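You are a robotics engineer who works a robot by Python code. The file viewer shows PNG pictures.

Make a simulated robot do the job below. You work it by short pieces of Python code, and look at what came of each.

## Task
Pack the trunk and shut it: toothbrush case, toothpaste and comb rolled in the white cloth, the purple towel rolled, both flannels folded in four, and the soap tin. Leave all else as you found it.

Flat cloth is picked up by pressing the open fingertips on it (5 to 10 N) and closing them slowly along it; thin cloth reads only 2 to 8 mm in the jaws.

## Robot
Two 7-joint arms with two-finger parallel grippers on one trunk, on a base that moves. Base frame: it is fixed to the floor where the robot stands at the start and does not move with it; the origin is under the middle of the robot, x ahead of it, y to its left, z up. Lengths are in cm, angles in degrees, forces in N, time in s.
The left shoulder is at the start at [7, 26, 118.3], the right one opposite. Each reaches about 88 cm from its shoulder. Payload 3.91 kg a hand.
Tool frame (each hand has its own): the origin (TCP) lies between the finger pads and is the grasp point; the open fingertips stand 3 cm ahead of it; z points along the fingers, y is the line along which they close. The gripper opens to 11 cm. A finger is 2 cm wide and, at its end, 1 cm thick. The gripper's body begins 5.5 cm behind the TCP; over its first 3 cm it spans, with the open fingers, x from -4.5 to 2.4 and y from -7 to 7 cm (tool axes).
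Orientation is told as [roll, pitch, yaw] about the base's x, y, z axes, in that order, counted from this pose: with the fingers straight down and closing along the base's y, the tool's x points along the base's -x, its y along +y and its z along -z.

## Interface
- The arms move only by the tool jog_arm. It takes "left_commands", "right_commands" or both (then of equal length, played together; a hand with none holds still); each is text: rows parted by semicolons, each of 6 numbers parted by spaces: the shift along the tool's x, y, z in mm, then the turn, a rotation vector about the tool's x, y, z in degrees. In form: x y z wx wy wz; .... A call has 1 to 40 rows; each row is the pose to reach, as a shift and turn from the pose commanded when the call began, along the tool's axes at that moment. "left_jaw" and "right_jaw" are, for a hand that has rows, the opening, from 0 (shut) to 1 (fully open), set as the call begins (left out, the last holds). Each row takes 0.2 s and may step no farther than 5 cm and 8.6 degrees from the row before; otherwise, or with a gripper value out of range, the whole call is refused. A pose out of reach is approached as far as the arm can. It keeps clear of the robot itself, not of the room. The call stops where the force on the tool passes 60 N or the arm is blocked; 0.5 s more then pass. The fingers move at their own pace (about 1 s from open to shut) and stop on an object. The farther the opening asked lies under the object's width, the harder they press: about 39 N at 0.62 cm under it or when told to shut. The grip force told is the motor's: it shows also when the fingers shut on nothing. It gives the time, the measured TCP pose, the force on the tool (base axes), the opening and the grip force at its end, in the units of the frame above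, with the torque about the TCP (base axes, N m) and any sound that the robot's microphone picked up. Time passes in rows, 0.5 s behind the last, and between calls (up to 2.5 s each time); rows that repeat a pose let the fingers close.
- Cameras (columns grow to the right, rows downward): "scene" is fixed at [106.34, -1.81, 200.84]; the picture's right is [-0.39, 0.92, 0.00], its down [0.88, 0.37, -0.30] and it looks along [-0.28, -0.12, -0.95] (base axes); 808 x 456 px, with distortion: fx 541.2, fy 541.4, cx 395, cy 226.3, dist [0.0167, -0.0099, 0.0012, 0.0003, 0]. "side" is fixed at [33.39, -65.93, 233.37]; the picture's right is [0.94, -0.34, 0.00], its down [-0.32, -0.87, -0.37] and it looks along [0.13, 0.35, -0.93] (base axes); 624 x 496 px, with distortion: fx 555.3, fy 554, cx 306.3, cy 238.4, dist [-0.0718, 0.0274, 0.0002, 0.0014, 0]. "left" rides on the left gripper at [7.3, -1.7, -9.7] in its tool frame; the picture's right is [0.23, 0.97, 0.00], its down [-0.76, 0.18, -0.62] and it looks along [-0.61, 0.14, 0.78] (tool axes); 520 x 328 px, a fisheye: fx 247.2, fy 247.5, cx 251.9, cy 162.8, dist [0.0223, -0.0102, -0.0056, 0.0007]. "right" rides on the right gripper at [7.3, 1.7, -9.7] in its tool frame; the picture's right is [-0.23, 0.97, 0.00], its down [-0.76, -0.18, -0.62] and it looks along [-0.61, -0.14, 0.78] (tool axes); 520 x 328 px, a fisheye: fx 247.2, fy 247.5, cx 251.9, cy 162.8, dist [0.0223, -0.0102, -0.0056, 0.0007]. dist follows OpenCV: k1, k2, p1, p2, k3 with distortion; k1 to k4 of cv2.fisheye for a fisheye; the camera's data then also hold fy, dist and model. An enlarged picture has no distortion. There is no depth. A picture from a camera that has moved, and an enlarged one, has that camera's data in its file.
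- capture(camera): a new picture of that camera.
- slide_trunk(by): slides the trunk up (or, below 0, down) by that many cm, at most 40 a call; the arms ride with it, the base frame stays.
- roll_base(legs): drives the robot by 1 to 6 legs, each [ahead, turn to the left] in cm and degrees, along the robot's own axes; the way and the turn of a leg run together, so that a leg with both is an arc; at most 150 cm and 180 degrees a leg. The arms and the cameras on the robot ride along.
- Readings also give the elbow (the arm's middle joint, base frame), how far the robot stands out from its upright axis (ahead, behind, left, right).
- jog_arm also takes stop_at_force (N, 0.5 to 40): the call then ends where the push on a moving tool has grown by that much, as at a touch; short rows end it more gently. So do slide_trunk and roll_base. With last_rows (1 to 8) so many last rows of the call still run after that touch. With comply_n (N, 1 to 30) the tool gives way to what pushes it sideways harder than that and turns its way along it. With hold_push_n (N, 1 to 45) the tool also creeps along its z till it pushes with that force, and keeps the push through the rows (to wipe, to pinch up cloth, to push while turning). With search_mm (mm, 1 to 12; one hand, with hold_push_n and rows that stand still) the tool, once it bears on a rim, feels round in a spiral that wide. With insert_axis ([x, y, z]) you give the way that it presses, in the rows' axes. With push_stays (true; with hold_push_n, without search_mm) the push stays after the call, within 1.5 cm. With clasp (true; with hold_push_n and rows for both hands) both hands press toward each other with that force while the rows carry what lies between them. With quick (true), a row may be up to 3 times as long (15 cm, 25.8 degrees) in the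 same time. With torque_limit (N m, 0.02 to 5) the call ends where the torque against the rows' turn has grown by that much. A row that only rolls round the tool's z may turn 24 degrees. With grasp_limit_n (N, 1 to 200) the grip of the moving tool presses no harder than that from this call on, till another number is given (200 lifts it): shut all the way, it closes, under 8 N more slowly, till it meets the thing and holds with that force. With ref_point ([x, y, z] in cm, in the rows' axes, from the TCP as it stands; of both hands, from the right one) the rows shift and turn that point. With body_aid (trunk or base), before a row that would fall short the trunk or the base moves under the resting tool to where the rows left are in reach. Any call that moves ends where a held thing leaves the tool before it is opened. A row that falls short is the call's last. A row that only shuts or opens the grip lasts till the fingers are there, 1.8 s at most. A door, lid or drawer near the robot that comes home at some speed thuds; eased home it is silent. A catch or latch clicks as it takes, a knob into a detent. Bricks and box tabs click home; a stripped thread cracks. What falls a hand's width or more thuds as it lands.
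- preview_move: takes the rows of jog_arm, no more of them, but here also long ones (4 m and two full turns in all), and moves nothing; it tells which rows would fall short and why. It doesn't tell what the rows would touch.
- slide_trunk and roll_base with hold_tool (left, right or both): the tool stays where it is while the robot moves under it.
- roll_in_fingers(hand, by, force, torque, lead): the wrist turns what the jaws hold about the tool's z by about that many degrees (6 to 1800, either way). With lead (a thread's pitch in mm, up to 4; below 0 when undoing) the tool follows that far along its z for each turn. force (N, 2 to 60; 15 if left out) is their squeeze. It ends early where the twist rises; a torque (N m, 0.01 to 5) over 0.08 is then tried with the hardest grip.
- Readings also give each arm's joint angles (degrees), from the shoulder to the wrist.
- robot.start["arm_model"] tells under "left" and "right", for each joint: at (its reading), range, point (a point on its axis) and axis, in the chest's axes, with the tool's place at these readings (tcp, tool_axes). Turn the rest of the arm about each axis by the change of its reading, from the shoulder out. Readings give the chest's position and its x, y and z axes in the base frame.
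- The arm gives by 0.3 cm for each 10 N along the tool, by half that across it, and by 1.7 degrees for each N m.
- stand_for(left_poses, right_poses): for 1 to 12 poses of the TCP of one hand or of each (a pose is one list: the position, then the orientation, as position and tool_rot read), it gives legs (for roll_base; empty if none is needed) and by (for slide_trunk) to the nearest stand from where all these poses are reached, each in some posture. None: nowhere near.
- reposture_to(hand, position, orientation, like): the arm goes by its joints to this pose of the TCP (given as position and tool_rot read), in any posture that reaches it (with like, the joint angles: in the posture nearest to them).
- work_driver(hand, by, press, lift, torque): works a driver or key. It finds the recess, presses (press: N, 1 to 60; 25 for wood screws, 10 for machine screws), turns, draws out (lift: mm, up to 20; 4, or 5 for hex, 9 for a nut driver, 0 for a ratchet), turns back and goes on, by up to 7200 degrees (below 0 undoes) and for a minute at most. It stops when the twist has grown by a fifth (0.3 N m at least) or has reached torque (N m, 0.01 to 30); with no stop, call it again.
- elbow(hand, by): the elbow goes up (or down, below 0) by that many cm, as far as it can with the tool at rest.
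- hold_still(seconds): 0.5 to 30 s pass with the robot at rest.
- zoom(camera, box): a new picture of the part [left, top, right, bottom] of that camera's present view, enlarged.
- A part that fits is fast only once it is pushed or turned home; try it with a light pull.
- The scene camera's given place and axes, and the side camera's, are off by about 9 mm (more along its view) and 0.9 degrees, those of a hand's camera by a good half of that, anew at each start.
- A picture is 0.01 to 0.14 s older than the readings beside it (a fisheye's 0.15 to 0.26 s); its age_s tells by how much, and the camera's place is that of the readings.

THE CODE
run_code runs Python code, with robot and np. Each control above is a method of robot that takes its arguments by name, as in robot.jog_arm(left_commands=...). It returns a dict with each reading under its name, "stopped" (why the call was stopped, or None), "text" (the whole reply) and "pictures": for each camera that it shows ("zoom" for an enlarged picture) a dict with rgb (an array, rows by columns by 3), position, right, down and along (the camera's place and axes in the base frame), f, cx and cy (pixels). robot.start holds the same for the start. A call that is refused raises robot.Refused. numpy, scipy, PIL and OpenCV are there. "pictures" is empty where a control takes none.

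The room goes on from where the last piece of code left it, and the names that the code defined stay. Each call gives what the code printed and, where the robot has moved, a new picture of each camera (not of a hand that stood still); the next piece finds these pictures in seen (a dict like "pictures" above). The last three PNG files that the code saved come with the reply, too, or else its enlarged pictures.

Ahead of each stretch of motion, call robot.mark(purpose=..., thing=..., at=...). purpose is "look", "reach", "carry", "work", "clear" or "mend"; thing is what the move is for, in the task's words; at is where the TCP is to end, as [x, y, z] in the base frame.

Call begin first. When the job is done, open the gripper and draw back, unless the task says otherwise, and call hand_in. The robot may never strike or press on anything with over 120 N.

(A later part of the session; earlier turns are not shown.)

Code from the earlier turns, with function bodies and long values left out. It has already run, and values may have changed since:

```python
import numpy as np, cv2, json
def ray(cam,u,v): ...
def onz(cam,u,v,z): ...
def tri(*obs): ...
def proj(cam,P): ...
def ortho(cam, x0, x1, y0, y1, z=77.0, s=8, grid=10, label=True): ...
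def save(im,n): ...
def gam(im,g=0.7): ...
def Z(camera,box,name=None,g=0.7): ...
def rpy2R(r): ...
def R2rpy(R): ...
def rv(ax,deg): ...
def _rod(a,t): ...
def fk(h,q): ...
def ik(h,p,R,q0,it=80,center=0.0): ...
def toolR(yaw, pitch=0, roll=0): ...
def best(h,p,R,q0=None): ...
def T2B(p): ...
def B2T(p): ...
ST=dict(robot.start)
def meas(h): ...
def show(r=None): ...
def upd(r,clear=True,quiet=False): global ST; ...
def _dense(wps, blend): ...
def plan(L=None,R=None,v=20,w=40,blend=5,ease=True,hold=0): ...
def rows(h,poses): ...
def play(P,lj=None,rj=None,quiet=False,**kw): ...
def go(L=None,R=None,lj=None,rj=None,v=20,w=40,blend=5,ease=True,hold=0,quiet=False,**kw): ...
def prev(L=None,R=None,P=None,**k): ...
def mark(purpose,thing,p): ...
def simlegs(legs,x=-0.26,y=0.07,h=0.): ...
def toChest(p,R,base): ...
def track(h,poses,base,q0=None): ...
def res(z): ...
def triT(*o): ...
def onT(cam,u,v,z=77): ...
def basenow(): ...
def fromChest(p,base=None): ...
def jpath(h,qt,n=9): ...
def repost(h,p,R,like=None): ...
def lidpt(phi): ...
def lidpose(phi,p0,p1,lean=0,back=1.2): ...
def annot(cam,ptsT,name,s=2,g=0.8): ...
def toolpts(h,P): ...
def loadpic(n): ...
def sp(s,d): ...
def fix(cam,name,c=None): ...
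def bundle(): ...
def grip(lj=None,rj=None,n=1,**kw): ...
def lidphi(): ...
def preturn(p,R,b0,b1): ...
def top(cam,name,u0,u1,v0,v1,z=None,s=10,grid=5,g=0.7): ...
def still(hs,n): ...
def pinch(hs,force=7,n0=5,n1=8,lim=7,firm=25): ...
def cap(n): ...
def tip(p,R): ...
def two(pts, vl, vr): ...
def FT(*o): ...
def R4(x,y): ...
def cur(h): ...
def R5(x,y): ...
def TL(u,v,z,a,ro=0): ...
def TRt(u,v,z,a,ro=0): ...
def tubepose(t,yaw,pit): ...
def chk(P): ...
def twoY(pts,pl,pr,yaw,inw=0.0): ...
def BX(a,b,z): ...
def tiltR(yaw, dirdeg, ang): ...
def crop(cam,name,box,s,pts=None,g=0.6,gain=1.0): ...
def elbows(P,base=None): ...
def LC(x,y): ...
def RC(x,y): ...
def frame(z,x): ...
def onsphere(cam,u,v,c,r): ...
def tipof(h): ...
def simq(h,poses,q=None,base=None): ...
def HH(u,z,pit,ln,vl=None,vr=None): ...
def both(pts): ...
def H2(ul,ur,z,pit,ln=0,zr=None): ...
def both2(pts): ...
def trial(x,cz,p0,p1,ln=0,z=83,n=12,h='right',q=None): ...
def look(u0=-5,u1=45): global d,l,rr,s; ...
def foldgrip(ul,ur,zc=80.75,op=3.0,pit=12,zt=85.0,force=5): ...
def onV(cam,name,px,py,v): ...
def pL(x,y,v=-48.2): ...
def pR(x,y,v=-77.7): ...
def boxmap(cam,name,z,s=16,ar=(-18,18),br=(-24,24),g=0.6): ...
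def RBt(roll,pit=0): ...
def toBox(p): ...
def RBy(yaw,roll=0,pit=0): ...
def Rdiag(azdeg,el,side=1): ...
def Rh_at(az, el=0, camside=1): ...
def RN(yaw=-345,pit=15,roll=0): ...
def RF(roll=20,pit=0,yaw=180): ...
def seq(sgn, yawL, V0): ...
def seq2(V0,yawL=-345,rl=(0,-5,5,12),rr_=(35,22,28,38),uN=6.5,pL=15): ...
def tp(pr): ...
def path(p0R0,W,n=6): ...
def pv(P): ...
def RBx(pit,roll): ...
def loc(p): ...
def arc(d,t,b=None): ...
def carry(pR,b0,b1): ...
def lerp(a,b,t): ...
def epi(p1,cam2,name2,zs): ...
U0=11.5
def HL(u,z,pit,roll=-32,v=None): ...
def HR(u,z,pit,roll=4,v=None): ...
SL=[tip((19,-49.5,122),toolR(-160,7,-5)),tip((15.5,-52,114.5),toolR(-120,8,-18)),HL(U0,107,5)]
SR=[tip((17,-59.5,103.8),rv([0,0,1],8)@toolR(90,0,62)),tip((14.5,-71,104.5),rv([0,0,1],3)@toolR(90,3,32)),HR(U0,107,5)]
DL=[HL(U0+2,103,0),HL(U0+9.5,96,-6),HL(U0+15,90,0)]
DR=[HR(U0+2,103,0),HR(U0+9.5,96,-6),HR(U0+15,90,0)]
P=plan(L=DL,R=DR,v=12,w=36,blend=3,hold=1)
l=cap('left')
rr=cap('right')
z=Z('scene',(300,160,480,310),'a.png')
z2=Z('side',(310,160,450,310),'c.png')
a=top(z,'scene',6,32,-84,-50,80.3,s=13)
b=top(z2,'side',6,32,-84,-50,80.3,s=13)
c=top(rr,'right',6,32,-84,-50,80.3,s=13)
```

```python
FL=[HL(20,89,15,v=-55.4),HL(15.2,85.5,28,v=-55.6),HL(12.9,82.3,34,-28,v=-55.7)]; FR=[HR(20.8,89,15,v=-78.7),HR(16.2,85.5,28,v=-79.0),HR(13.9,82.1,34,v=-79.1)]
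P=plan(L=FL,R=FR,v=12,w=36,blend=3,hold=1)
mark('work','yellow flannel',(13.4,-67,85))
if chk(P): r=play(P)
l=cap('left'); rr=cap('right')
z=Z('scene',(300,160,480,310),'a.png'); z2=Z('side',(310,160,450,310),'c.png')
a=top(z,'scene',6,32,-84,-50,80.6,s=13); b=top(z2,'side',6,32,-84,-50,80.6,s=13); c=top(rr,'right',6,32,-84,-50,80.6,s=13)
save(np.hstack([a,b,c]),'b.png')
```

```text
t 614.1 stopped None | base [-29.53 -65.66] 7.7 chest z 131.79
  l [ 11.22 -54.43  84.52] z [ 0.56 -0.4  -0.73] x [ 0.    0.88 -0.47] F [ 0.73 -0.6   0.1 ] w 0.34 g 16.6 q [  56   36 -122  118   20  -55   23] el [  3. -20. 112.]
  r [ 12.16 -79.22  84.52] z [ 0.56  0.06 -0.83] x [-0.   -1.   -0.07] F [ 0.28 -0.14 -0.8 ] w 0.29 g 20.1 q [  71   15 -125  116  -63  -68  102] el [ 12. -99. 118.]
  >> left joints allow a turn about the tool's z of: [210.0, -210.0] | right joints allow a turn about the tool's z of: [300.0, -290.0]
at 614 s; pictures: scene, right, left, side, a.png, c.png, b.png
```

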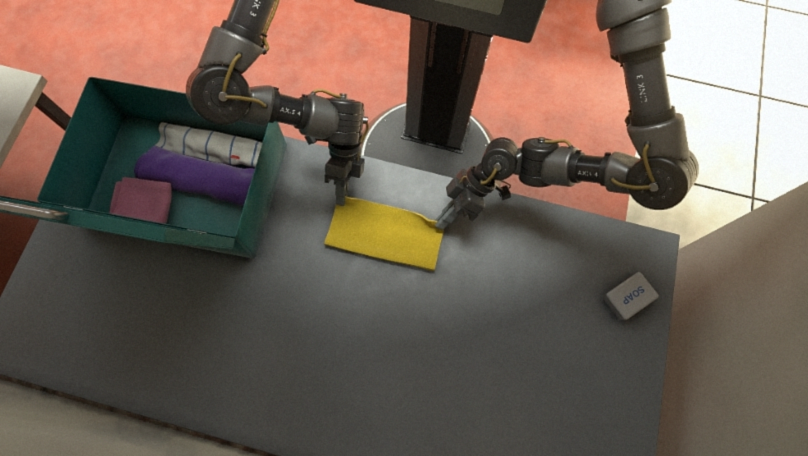

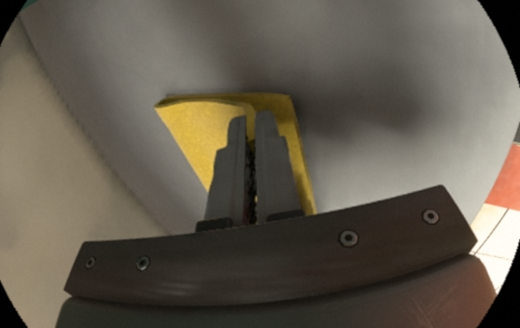

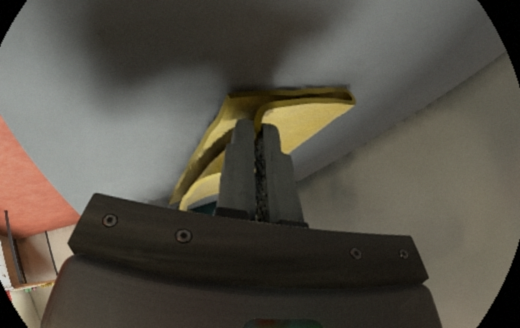

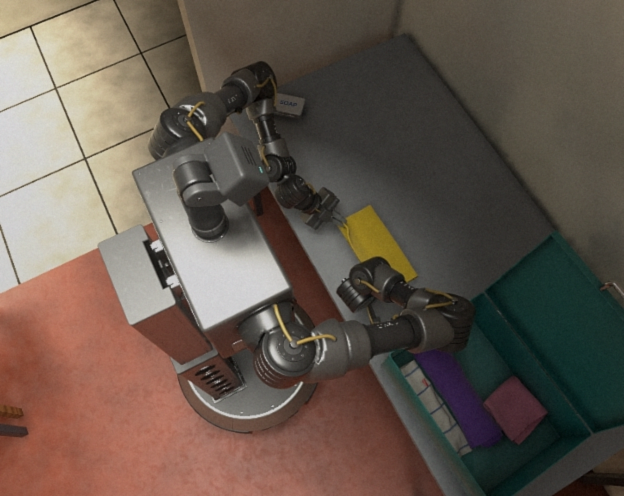

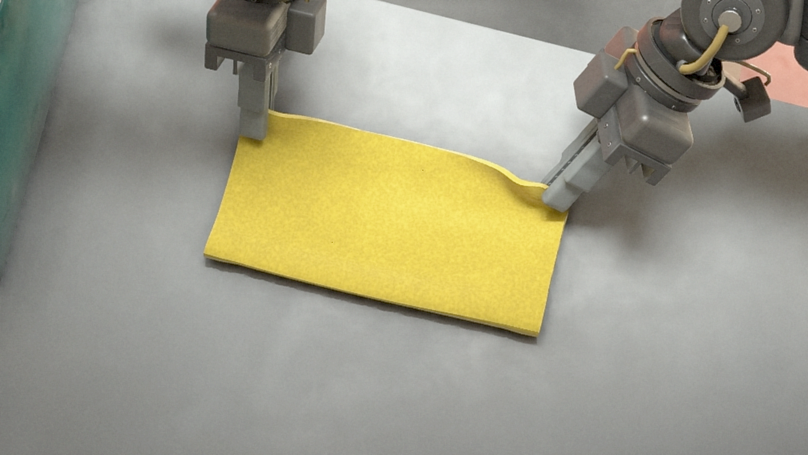

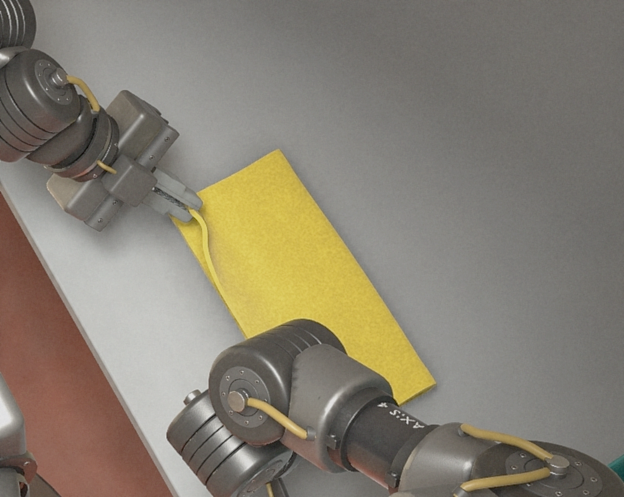

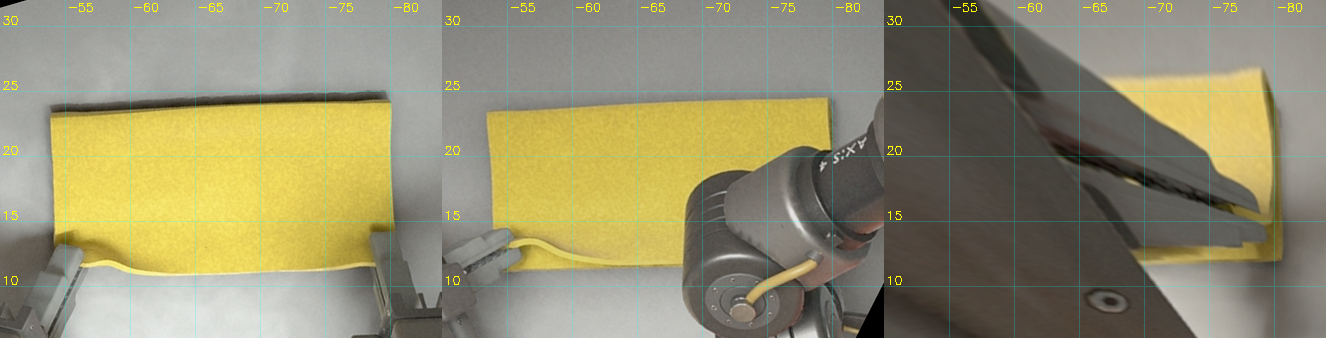

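```python
zt=Z('scene',(590,260,675,332),'a.png'); zt2=Z('side',(258,80,322,130),'b.png')
save(np.hstack([top(zt,'scene',8,26,-19,-1,83,s=30,grid=2),top(zt2,'side',8,26,-19,-1,83,s=30,grid=2)]),'c.png')
```

```text
at 614 s; pictures: a.png, b.png, c.png
```

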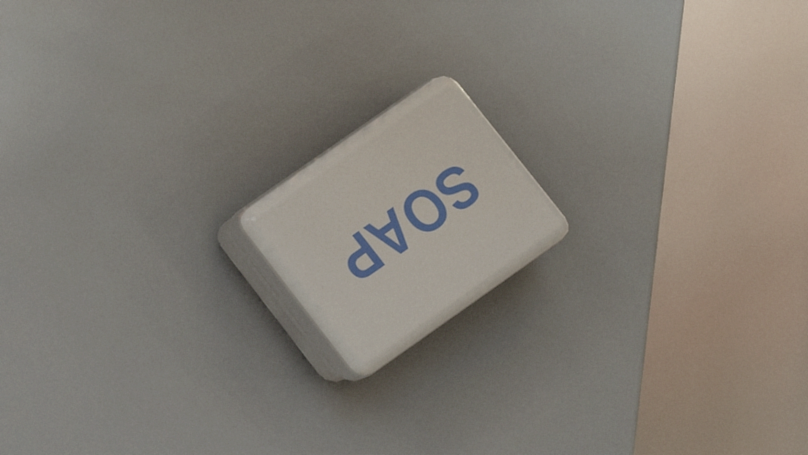

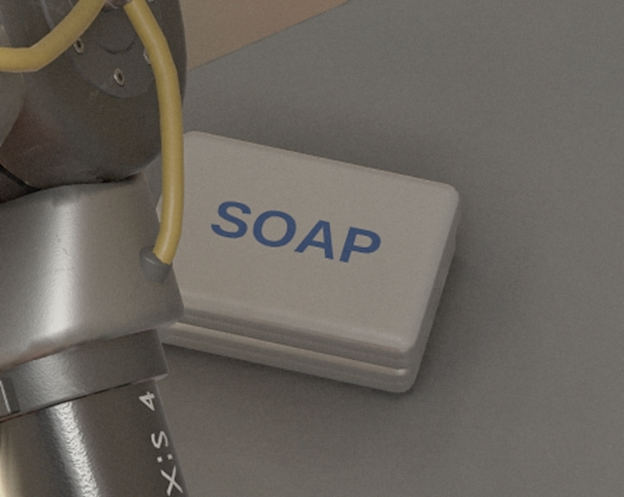

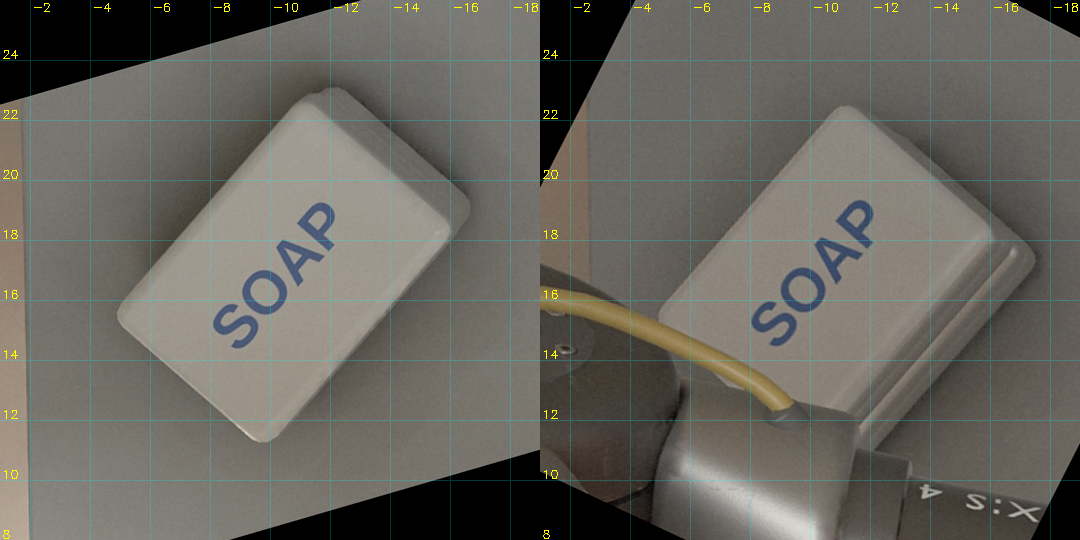

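```python
TINC=np.array([16.9,-10.5,83.0]); RT=toolR(-222.5,0,0)
L2=[HL(10.9,83.6,30,-28,v=-55.3),HL(10,88,22,-22,v=-53.5),tip((12,-38,97),toolR(-135,10,-10)),tip((15.5,-19,96),toolR(-190,3,-3)),tip((16.7,-11.5,91),RT)]
R2=[HR(11.7,83.5,30,v=-79.1),HR(10.8,87.5,22,v=-79),tip((13.5,-78.5,89.5),toolR(120,12,6)),tip((16.5,-78.6,88),toolR(155,4,9)),tip((17.8,-78.9,85),toolR(182,0,11))]
P=plan(L=L2,R=R2,v=20,w=39,blend=3)
for h in P: P[h]=[cur(h)]*2+P[h]
elbows(P); print(len(P['left']),chk(P))
RF3=[tip((17.8,-78.9,80.5),toolR(182,0,11)),tip((17.7,-74,89),toolR(182,0,-3)),tip((17.5,-67,89.5),toolR(182,0,-12)),tip((17.3,-61,86.8),toolR(182,0,-12)),tip((17.2,-58,82.9),toolR(182,0,-8)),tip((17.2,-53.5,83.6),toolR(182,0,8))]
q=simq('right',P['right'])[0]; print(q,simq('right',path(R2[-1],RF3),q=q))
print(chk(plan(R=R2+RF3,L=L2+[L2[-1]]*6,v=20,w=39,blend=1)))
```

```text
left elbow v range -20.0 -7.0 end [ -1.  -8. 136.] [ 107.   58. -146.   90.  -48.    9. -102.]
right elbow v range -105.0 -98.0 end [  13. -105.  125.] [  81.   25. -114.   99.  -53.  -10.  -20.]
24 True
[  81.   25. -114.   99.  -53.  -10.  -20.] (array([  73.,  -15., -105.,   62.,  -65.,   -8.,  -16.]), 0, np.float64(0.02), array([ 12., -79., 120.]))
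True
at 614 s; pictures: scene, side
```

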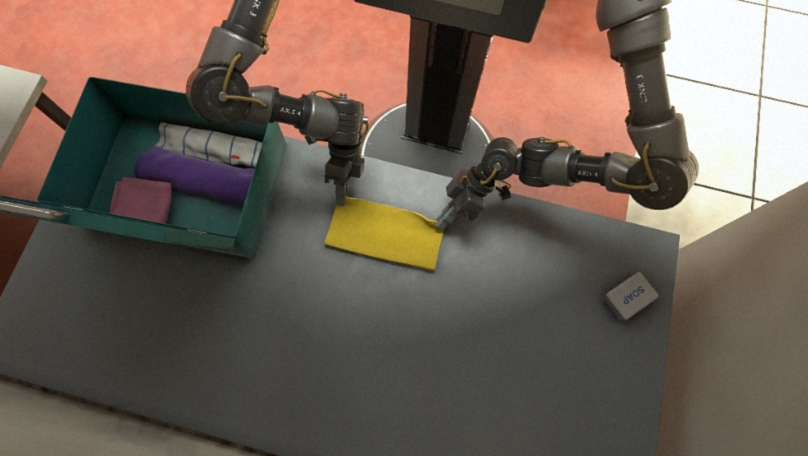

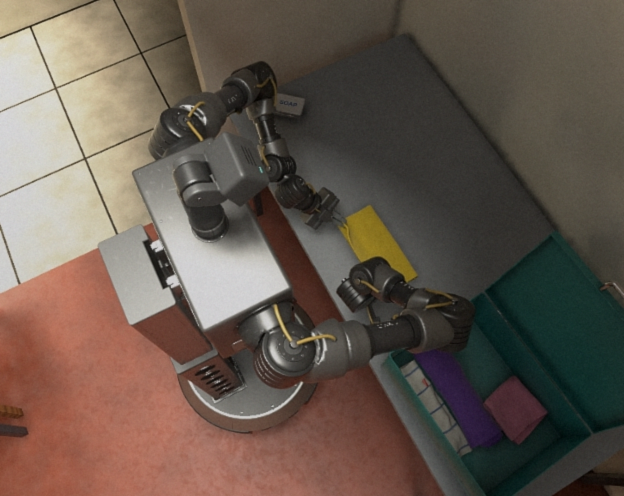

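```python
L2=[HL(10.9,83.6,30,-28,v=-55.3),HL(10,88,22,-22,v=-53.5),tip((11.5,-44,94),toolR(-125,12,-10)),tip((13.5,-33,96),toolR(-165,6,-3)),tip((15.2,-23,95),toolR(-200,3,0))]
P=plan(L=L2,R=R2,v=20,w=39,blend=3)
for h in P: P[h]=[cur(h)]*2+P[h]
mark('clear','yellow flannel',tuple(R2[-1][0]))
if chk(P): r=play(P,2.4,3.1)
rr=cap('right')
z=Z('scene',(300,160,480,310),'a.png'); z2=Z('side',(310,160,450,310),'c.png')
save(np.hstack([top(rr,'right',9,27,-85,-75,80.3,s=30,grid=1),top(rr,'right',9,27,-85,-75,80.9,s=30,grid=1),top(z2,'side',9,27,-85,-50,80.8,s=30,grid=2)]),'b.png')
```

```text
t 619.4 stopped None | base [-29.53 -65.66] 7.7 chest z 131.72
  l [ 15.09 -23.09  98.1 ] z [ 0.05  0.01 -1.  ] x [ 0.94 -0.34  0.04] F [ 0.93  0.18 -0.2 ] w 2.36 g 0.1 q [ 101   60 -122  112  -65   -6  -60] el [ -1.  -8. 134.]
  r [ 17.85 -79.49  87.91] z [ 0.    0.19 -0.98] x [1.   0.03 0.01] F [ 0.26 -0.34 -0.5 ] w 3.1 g 0.1 q [  83   24 -118  100  -50   -9  -18] el [  13. -104.  126.]
  >> left joints allow a turn about the tool's z of: [110.0, -230.0] | right joints allow a turn about the tool's z of: [200.0, -160.0]
at 619 s; pictures: scene, right, left, side, a.png, c.png, b.png
```

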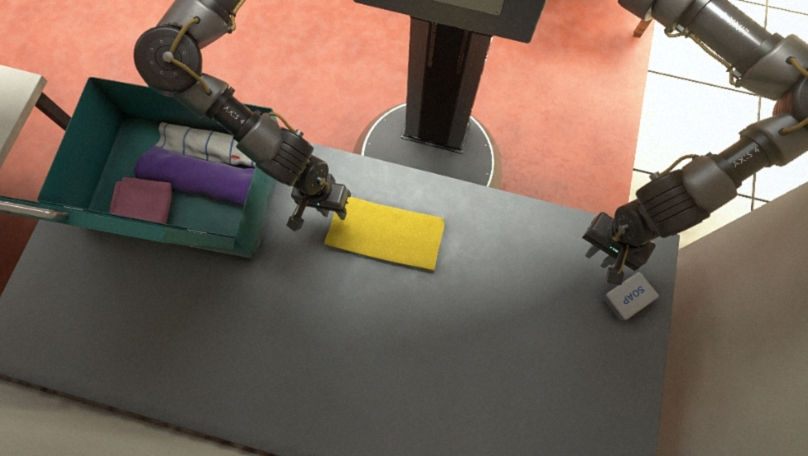

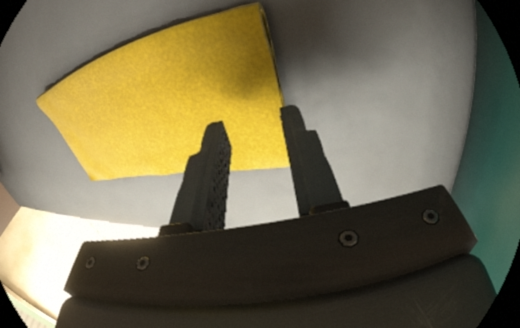

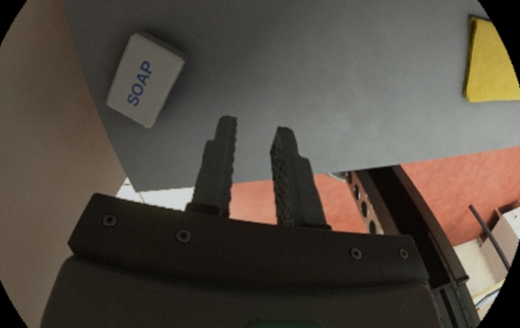

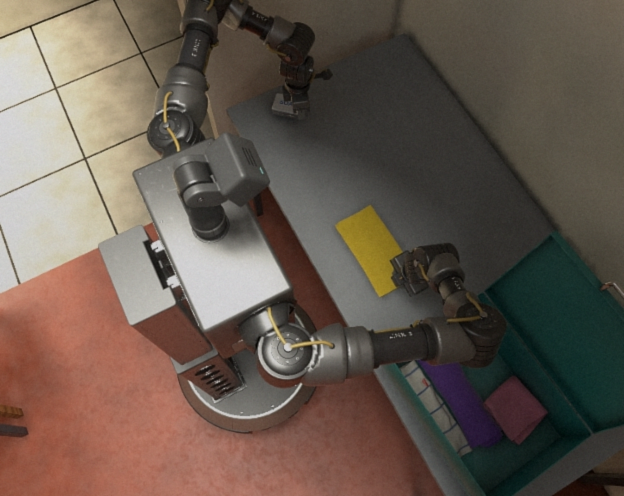

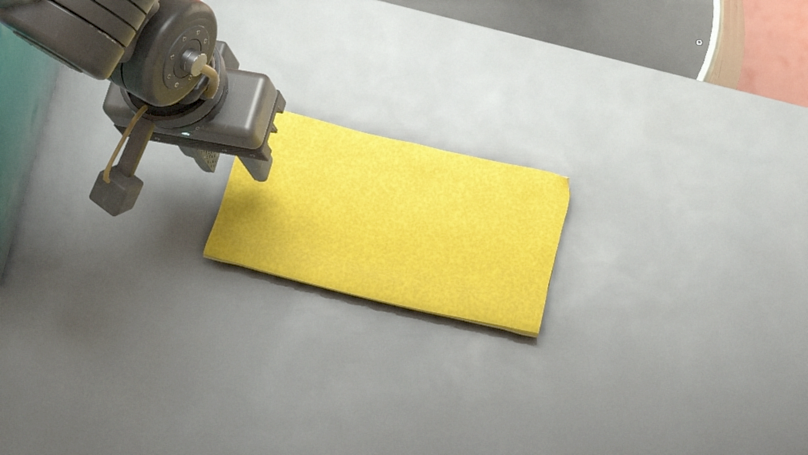

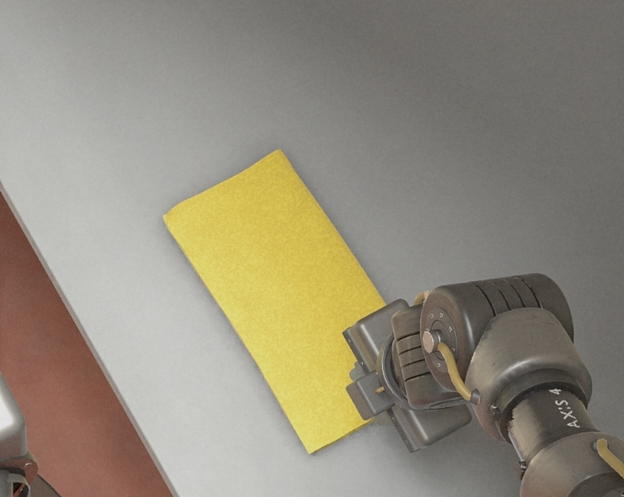

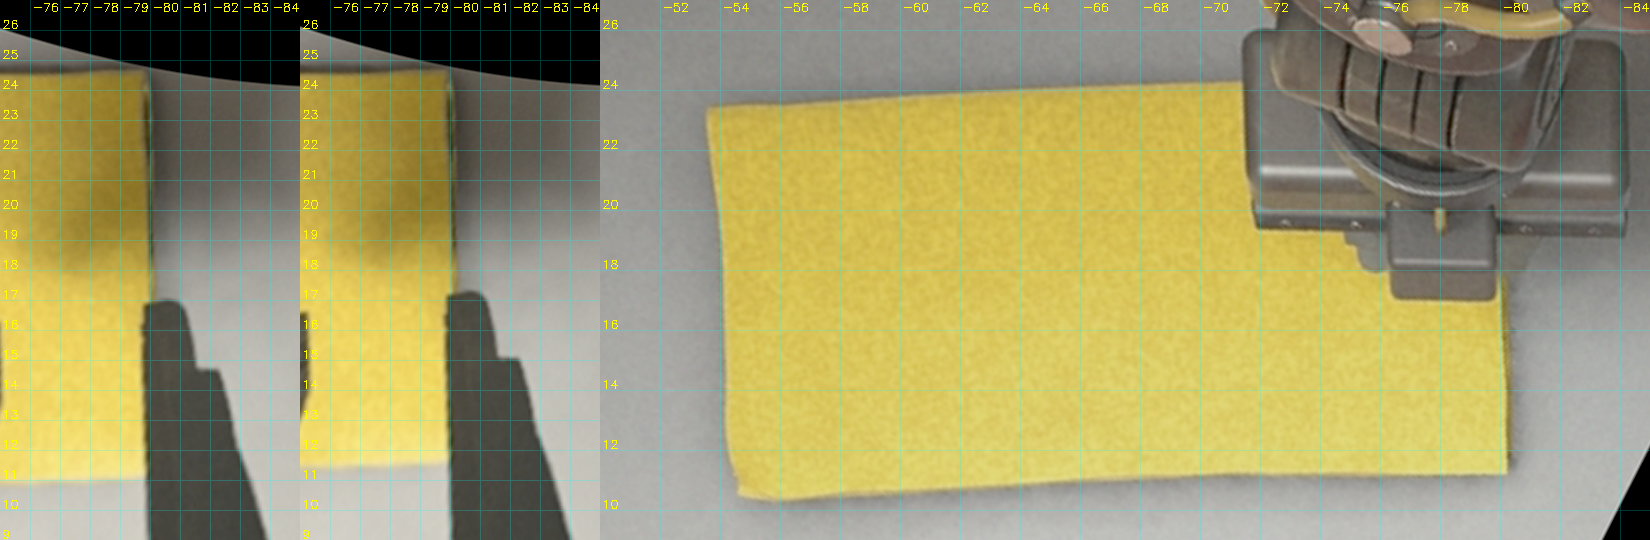

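```python
Rp=toolR(182,0,11); PK=tip((17.4,-79.0,80.55),Rp)
mark('reach','yellow flannel',tuple(PK[0]))
r=go(R=[PK],v=8,quiet=True); print(ST['right_force'])
mark('work','yellow flannel',(17.2,-58,86))
r=pinch(['right'],force=5,n0=2,n1=8,lim=8)
r=grip(None,0,n=2,grasp_limit_n=18)
if ST['right_grip_width']>0.5:
    P=plan(R=[tip((17.4,-78.4,84),toolR(182,0,8)),tip((17.2,-73.4,89),toolR(182,0,-5))],v=12,w=39,blend=3)
    if chk(P): r=play(P)
rr=cap('right'); save(np.array(crop(rr,'right',(60,0,460,260),2.5)),'b.png')
z=Z('scene',(300,160,480,310),'a.png'); z2=Z('side',(320,190,440,310),'c.png')
```

```text
[0.5, -0.4, 0.0]
pressed [('right', np.float64(83.25), 5.7)]
closed [('right', np.float64(83.25), 5.2, 1.27, 6.0)]
t 625.5 stopped None | base [-29.53 -65.66] 7.7 chest z 131.72
  l [ 15.01 -23.06  98.12] z [ 0.05  0.01 -1.  ] x [ 0.94 -0.34  0.04] F [ 0.89 -0.12  0.  ] w 2.36 g 0.0 q [ 101   60 -122  112  -65   -6  -60] el [ -1.  -8. 134.]
  r [ 17.39 -79.34  83.41] z [ 0.    0.2  -0.98] x [1.   0.04 0.01] F [-0.42 -0.15  5.3 ] w 1.14 g 15.4 q [  77   22 -119   94  -46  -10  -24] el [  12. -104.  122.]
  >> right joints allow a turn about the tool's z of: [210.0, -160.0]
t 627.4 stopped None | base [-29.53 -65.66] 7.7 chest z 131.72
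  l [ 15.04 -23.09  98.11] z [ 0.05  0.01 -1.  ] x [ 0.94 -0.34  0.04] F [ 0.61  0.02 -0.1 ] w 2.36 g 0.1 q [ 101   60 -122  112  -65   -6  -60] el [ -1.  -8. 134.]
  r [ 17.2  -73.28  91.95] z [-0.01 -0.09 -1.  ] x [ 1.    0.03 -0.01] F [ 0.21 -0.73 -0.6 ] w 1.12 g 18.2 q [  88    4 -116   94  -69   -4   -2] el [ 15. -92. 129.]
  >> right joints allow a turn about the tool's z of: [170.0, -180.0]
at 628 s; pictures: scene, right, side, b.png, a.png, c.png
```

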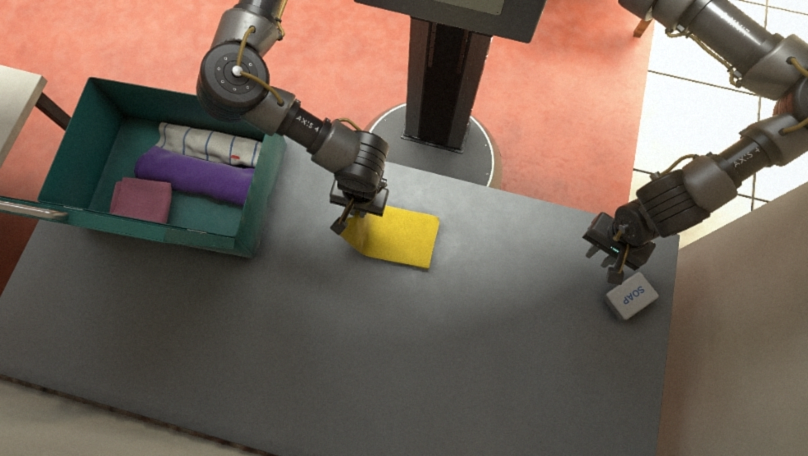

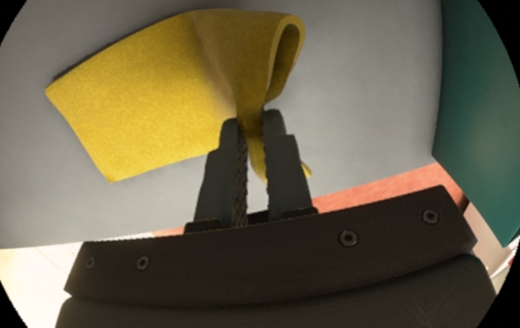

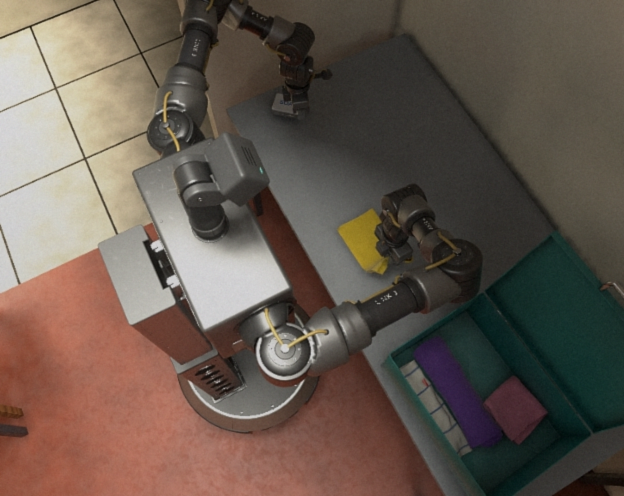

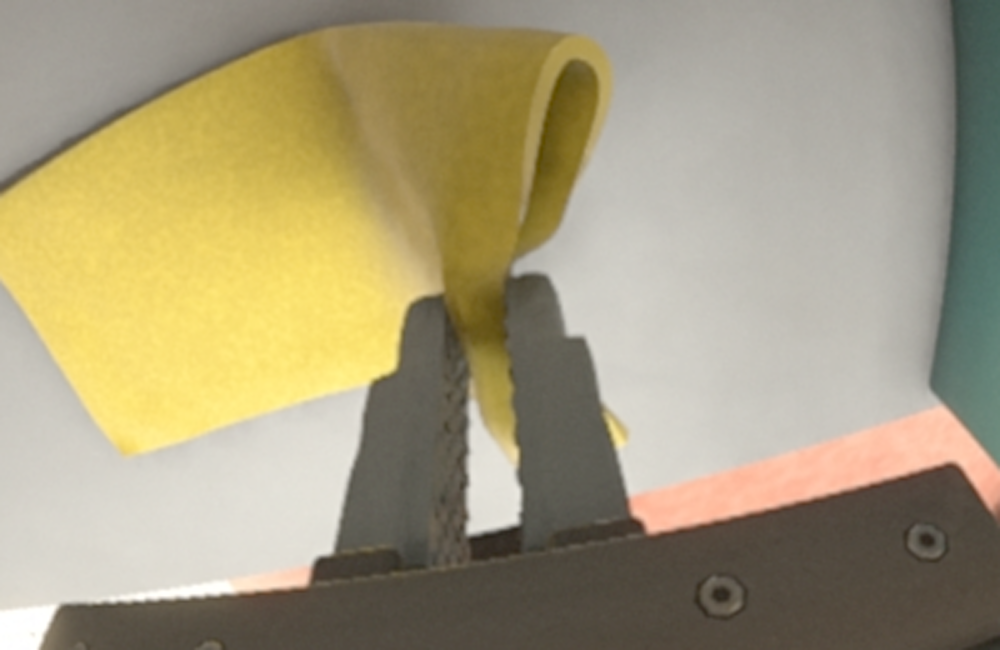

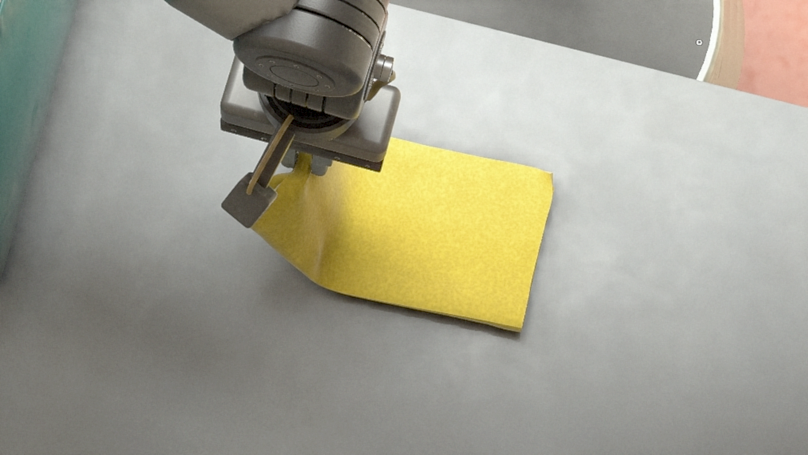

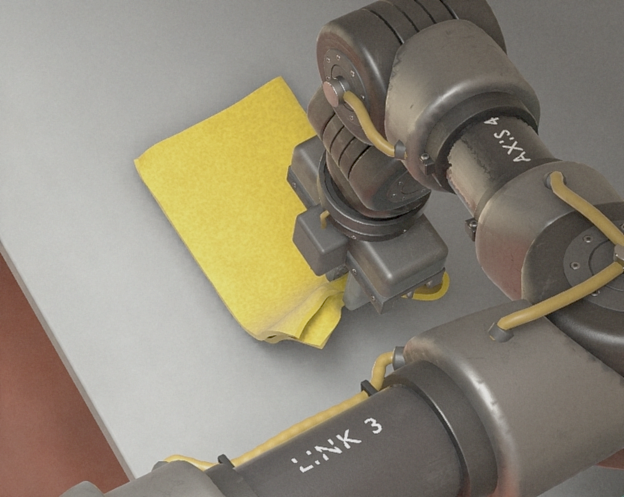

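```python
print(onT(fix(z,'scene'),521,331,80.6),onT(fix(z,'scene'),552,175,80.8))
W=[tip((17.0,-66.5,89.5),toolR(182,0,-13)),tip((16.8,-60.8,86.8),toolR(182,0,-11)),tip((16.7,-58.0,82.9),toolR(182,0,-7))]
W2=[tip((16.6,-56.0,83.0),toolR(182,0,0)),tip((16.5,-53.4,83.6),toolR(182,0,9)),tip((16.7,-54.6,88),toolR(182,0,10)),tip((17,-62.5,88.5),toolR(182,0,13)),tip((17.3,-66.3,86),toolR(182,0,15))]
print(chk(plan(R=W+W2,v=12,w=39,blend=2)),simq('right',path(cur('right'),W)))
P=plan(R=W,v=12,w=39,blend=3)
if chk(P): r=play(P)
rr=cap('right'); save(np.array(crop(rr,'right',(60,0,460,260),2.5)),'b.png')
z=Z('scene',(340,170,480,300),'a.png'); z2=Z('side',(320,180,440,300),'c.png')
```

```text
[ 23.22 -55.19  80.6 ] [ 10.65 -56.09  80.8 ]
True (array([  78.,  -23., -120.,   56.,  -69.,    3.,   -9.]), 0, np.float64(0.02), array([ 10., -74., 123.]))
t 630.4 stopped None | base [-29.53 -65.66] 7.7 chest z 131.81
  l [ 15.04 -23.09  98.12] z [ 0.05  0.01 -1.  ] x [ 0.94 -0.34  0.04] F [ 1.4  -0.08 -0.1 ] w 2.36 g 0.1 q [ 101   60 -122  112  -65   -6  -60] el [ -1.  -8. 134.]
  r [ 16.81 -57.65  85.84] z [ 0.   -0.13 -0.99] x [ 1.    0.03 -0.  ] F [ 0.34 -1.25  0.  ] w 1.12 g 18.3 q [  78  -24 -122   56  -68    5   -8] el [ 10. -74. 123.]
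  >> right joints allow a turn about the tool's z of: [190.0, -160.0]
at 630 s; pictures: scene, right, side, b.png, a.png, c.png
```

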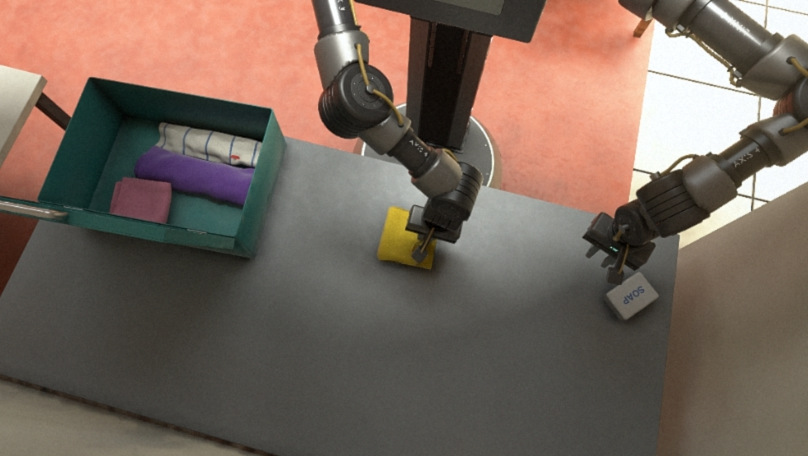

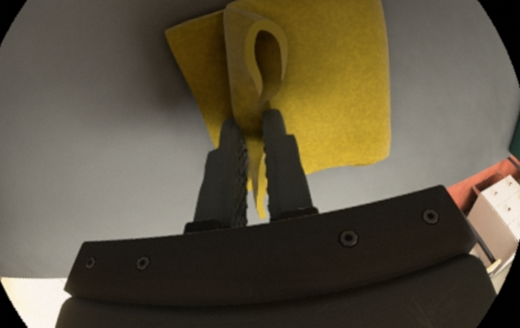

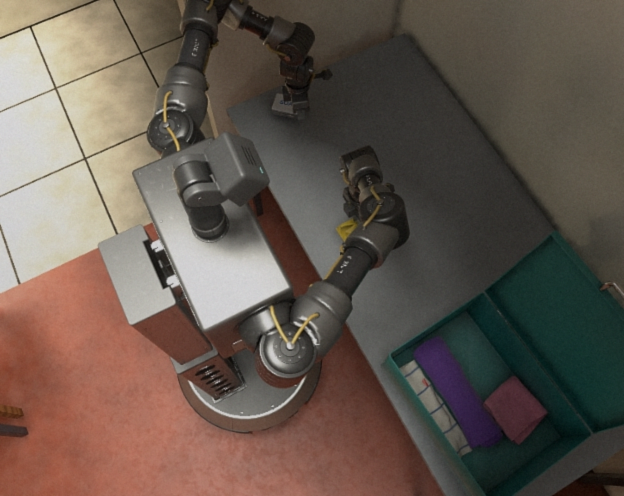

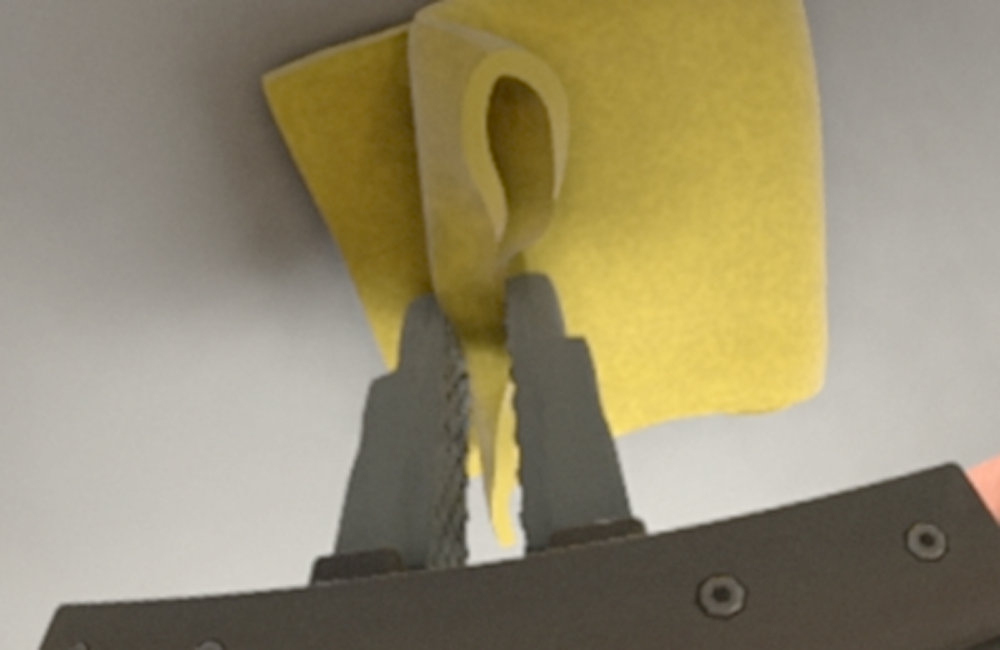

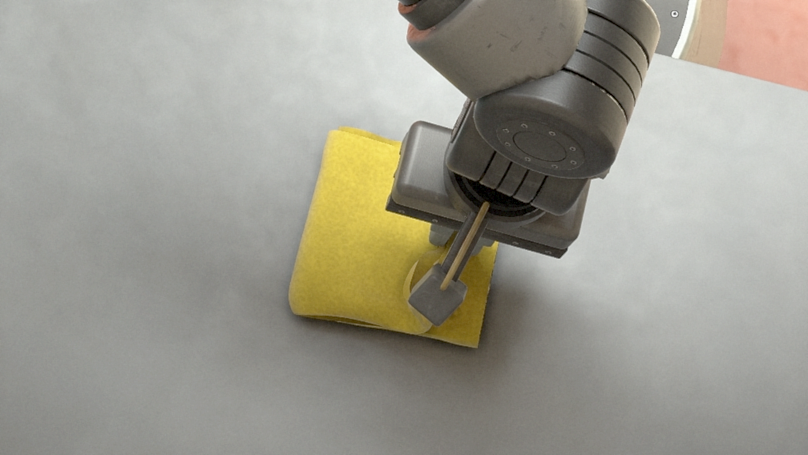

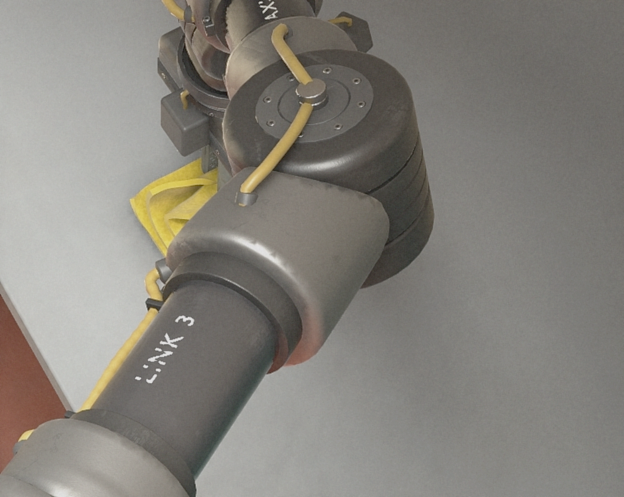

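```python
print(onT(fix(z,'scene'),478,347,80.6),onT(fix(z,'scene'),290,305,81.3))
W2=[tip((16.6,-55.6,83.0),toolR(182,0,1)),tip((16.5,-53.0,83.6),toolR(182,0,10)),tip((16.7,-54.2,88),toolR(182,0,11)),tip((17,-62,88.5),toolR(182,0,13)),tip((17.2,-65.6,86),toolR(182,0,15))]
P=plan(R=W2,v=13,w=39,blend=2); P['right']=[cur('right')]*2+P['right']
mark('clear','yellow flannel',tuple(W2[-1][0]))
if chk(P): r=play(P,None,2.8)
rr=cap('right'); save(np.array(crop(rr,'right',(60,0,460,260),2.5)),'b.png')
z=Z('scene',(340,170,480,300),'a.png'); z2=Z('side',(320,180,420,280))
save(np.hstack([top(z,'scene',7,27,-71,-49,81.5,s=20,grid=2),top(z2,'side',7,27,-71,-49,81.5,s=20,grid=2),top(rr,'right',7,27,-71,-49,81.5,s=20,grid=2)]),'c.png')
```

```text
[ 23.06 -54.62  80.6 ] [ 23.95 -67.15  81.3 ]
t 633.6 stopped None | base [-29.53 -65.66] 7.7 chest z 131.79
  l [ 15.02 -23.09  98.12] z [ 0.05  0.01 -1.  ] x [ 0.94 -0.34  0.04] F [ 1.04 -0.54  0.1 ] w 2.36 g 0.1 q [ 101   60 -122  112  -65   -6  -60] el [ -1.  -8. 134.]
  r [ 17.13 -66.31  88.82] z [ 0.    0.26 -0.97] x [1.   0.03 0.01] F [ 0.22 -0.63 -0.3 ] w 2.81 g 0.0 q [  80    8 -113   93  -51   -8  -10] el [ 15. -94. 124.]
  >> right joints allow a turn about the tool's z of: [200.0, -180.0]
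at 634 s; pictures: scene, right, side, b.png, a.png, c.png
```

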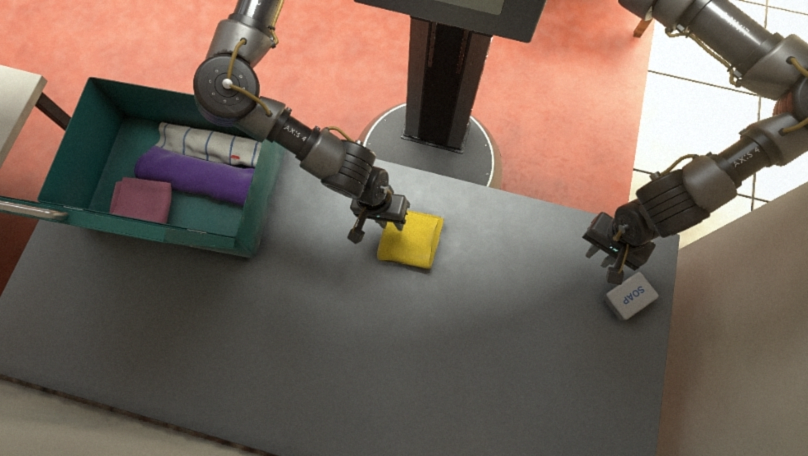

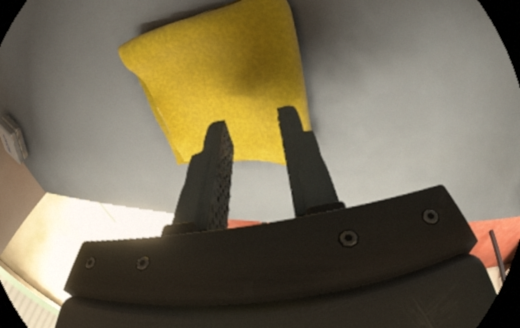

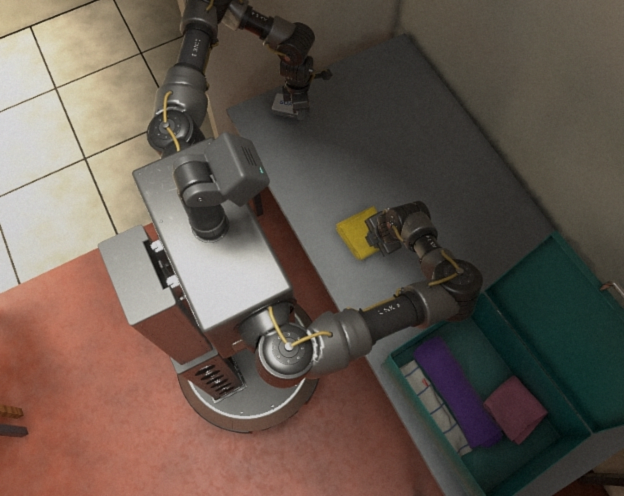

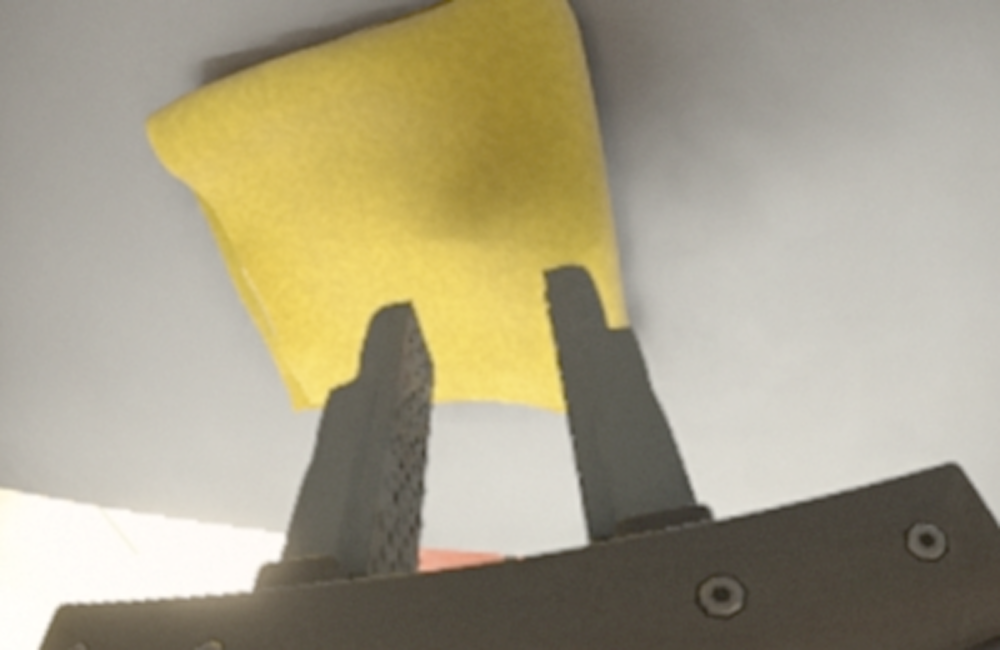

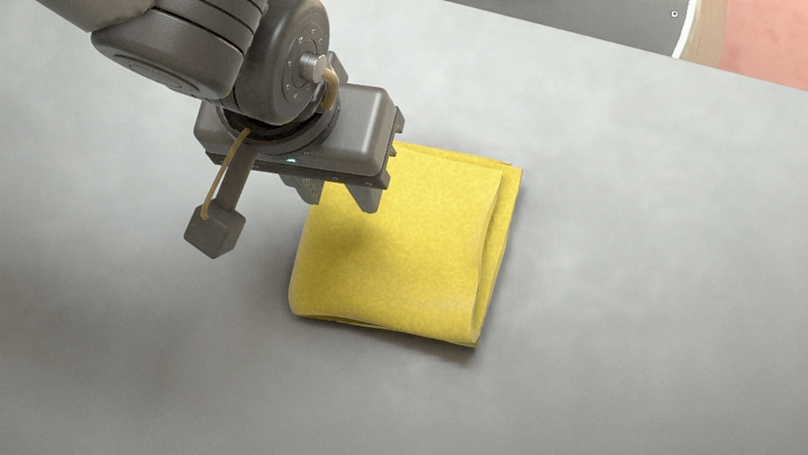

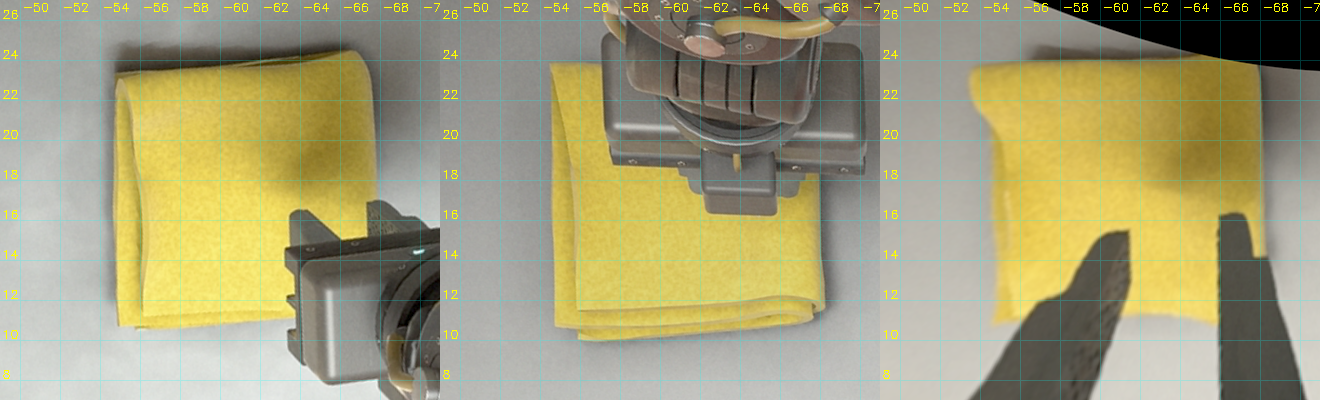

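```python
zb=Z('side',(440,340,570,470),'a.png',g=0.55); zs=Z('scene',(95,135,215,235),'b.png',g=0.55)
zb2=Z('side',(385,300,505,420),'c.png',g=0.55)
```

```text
at 634 s; pictures: a.png, b.png, c.png
```

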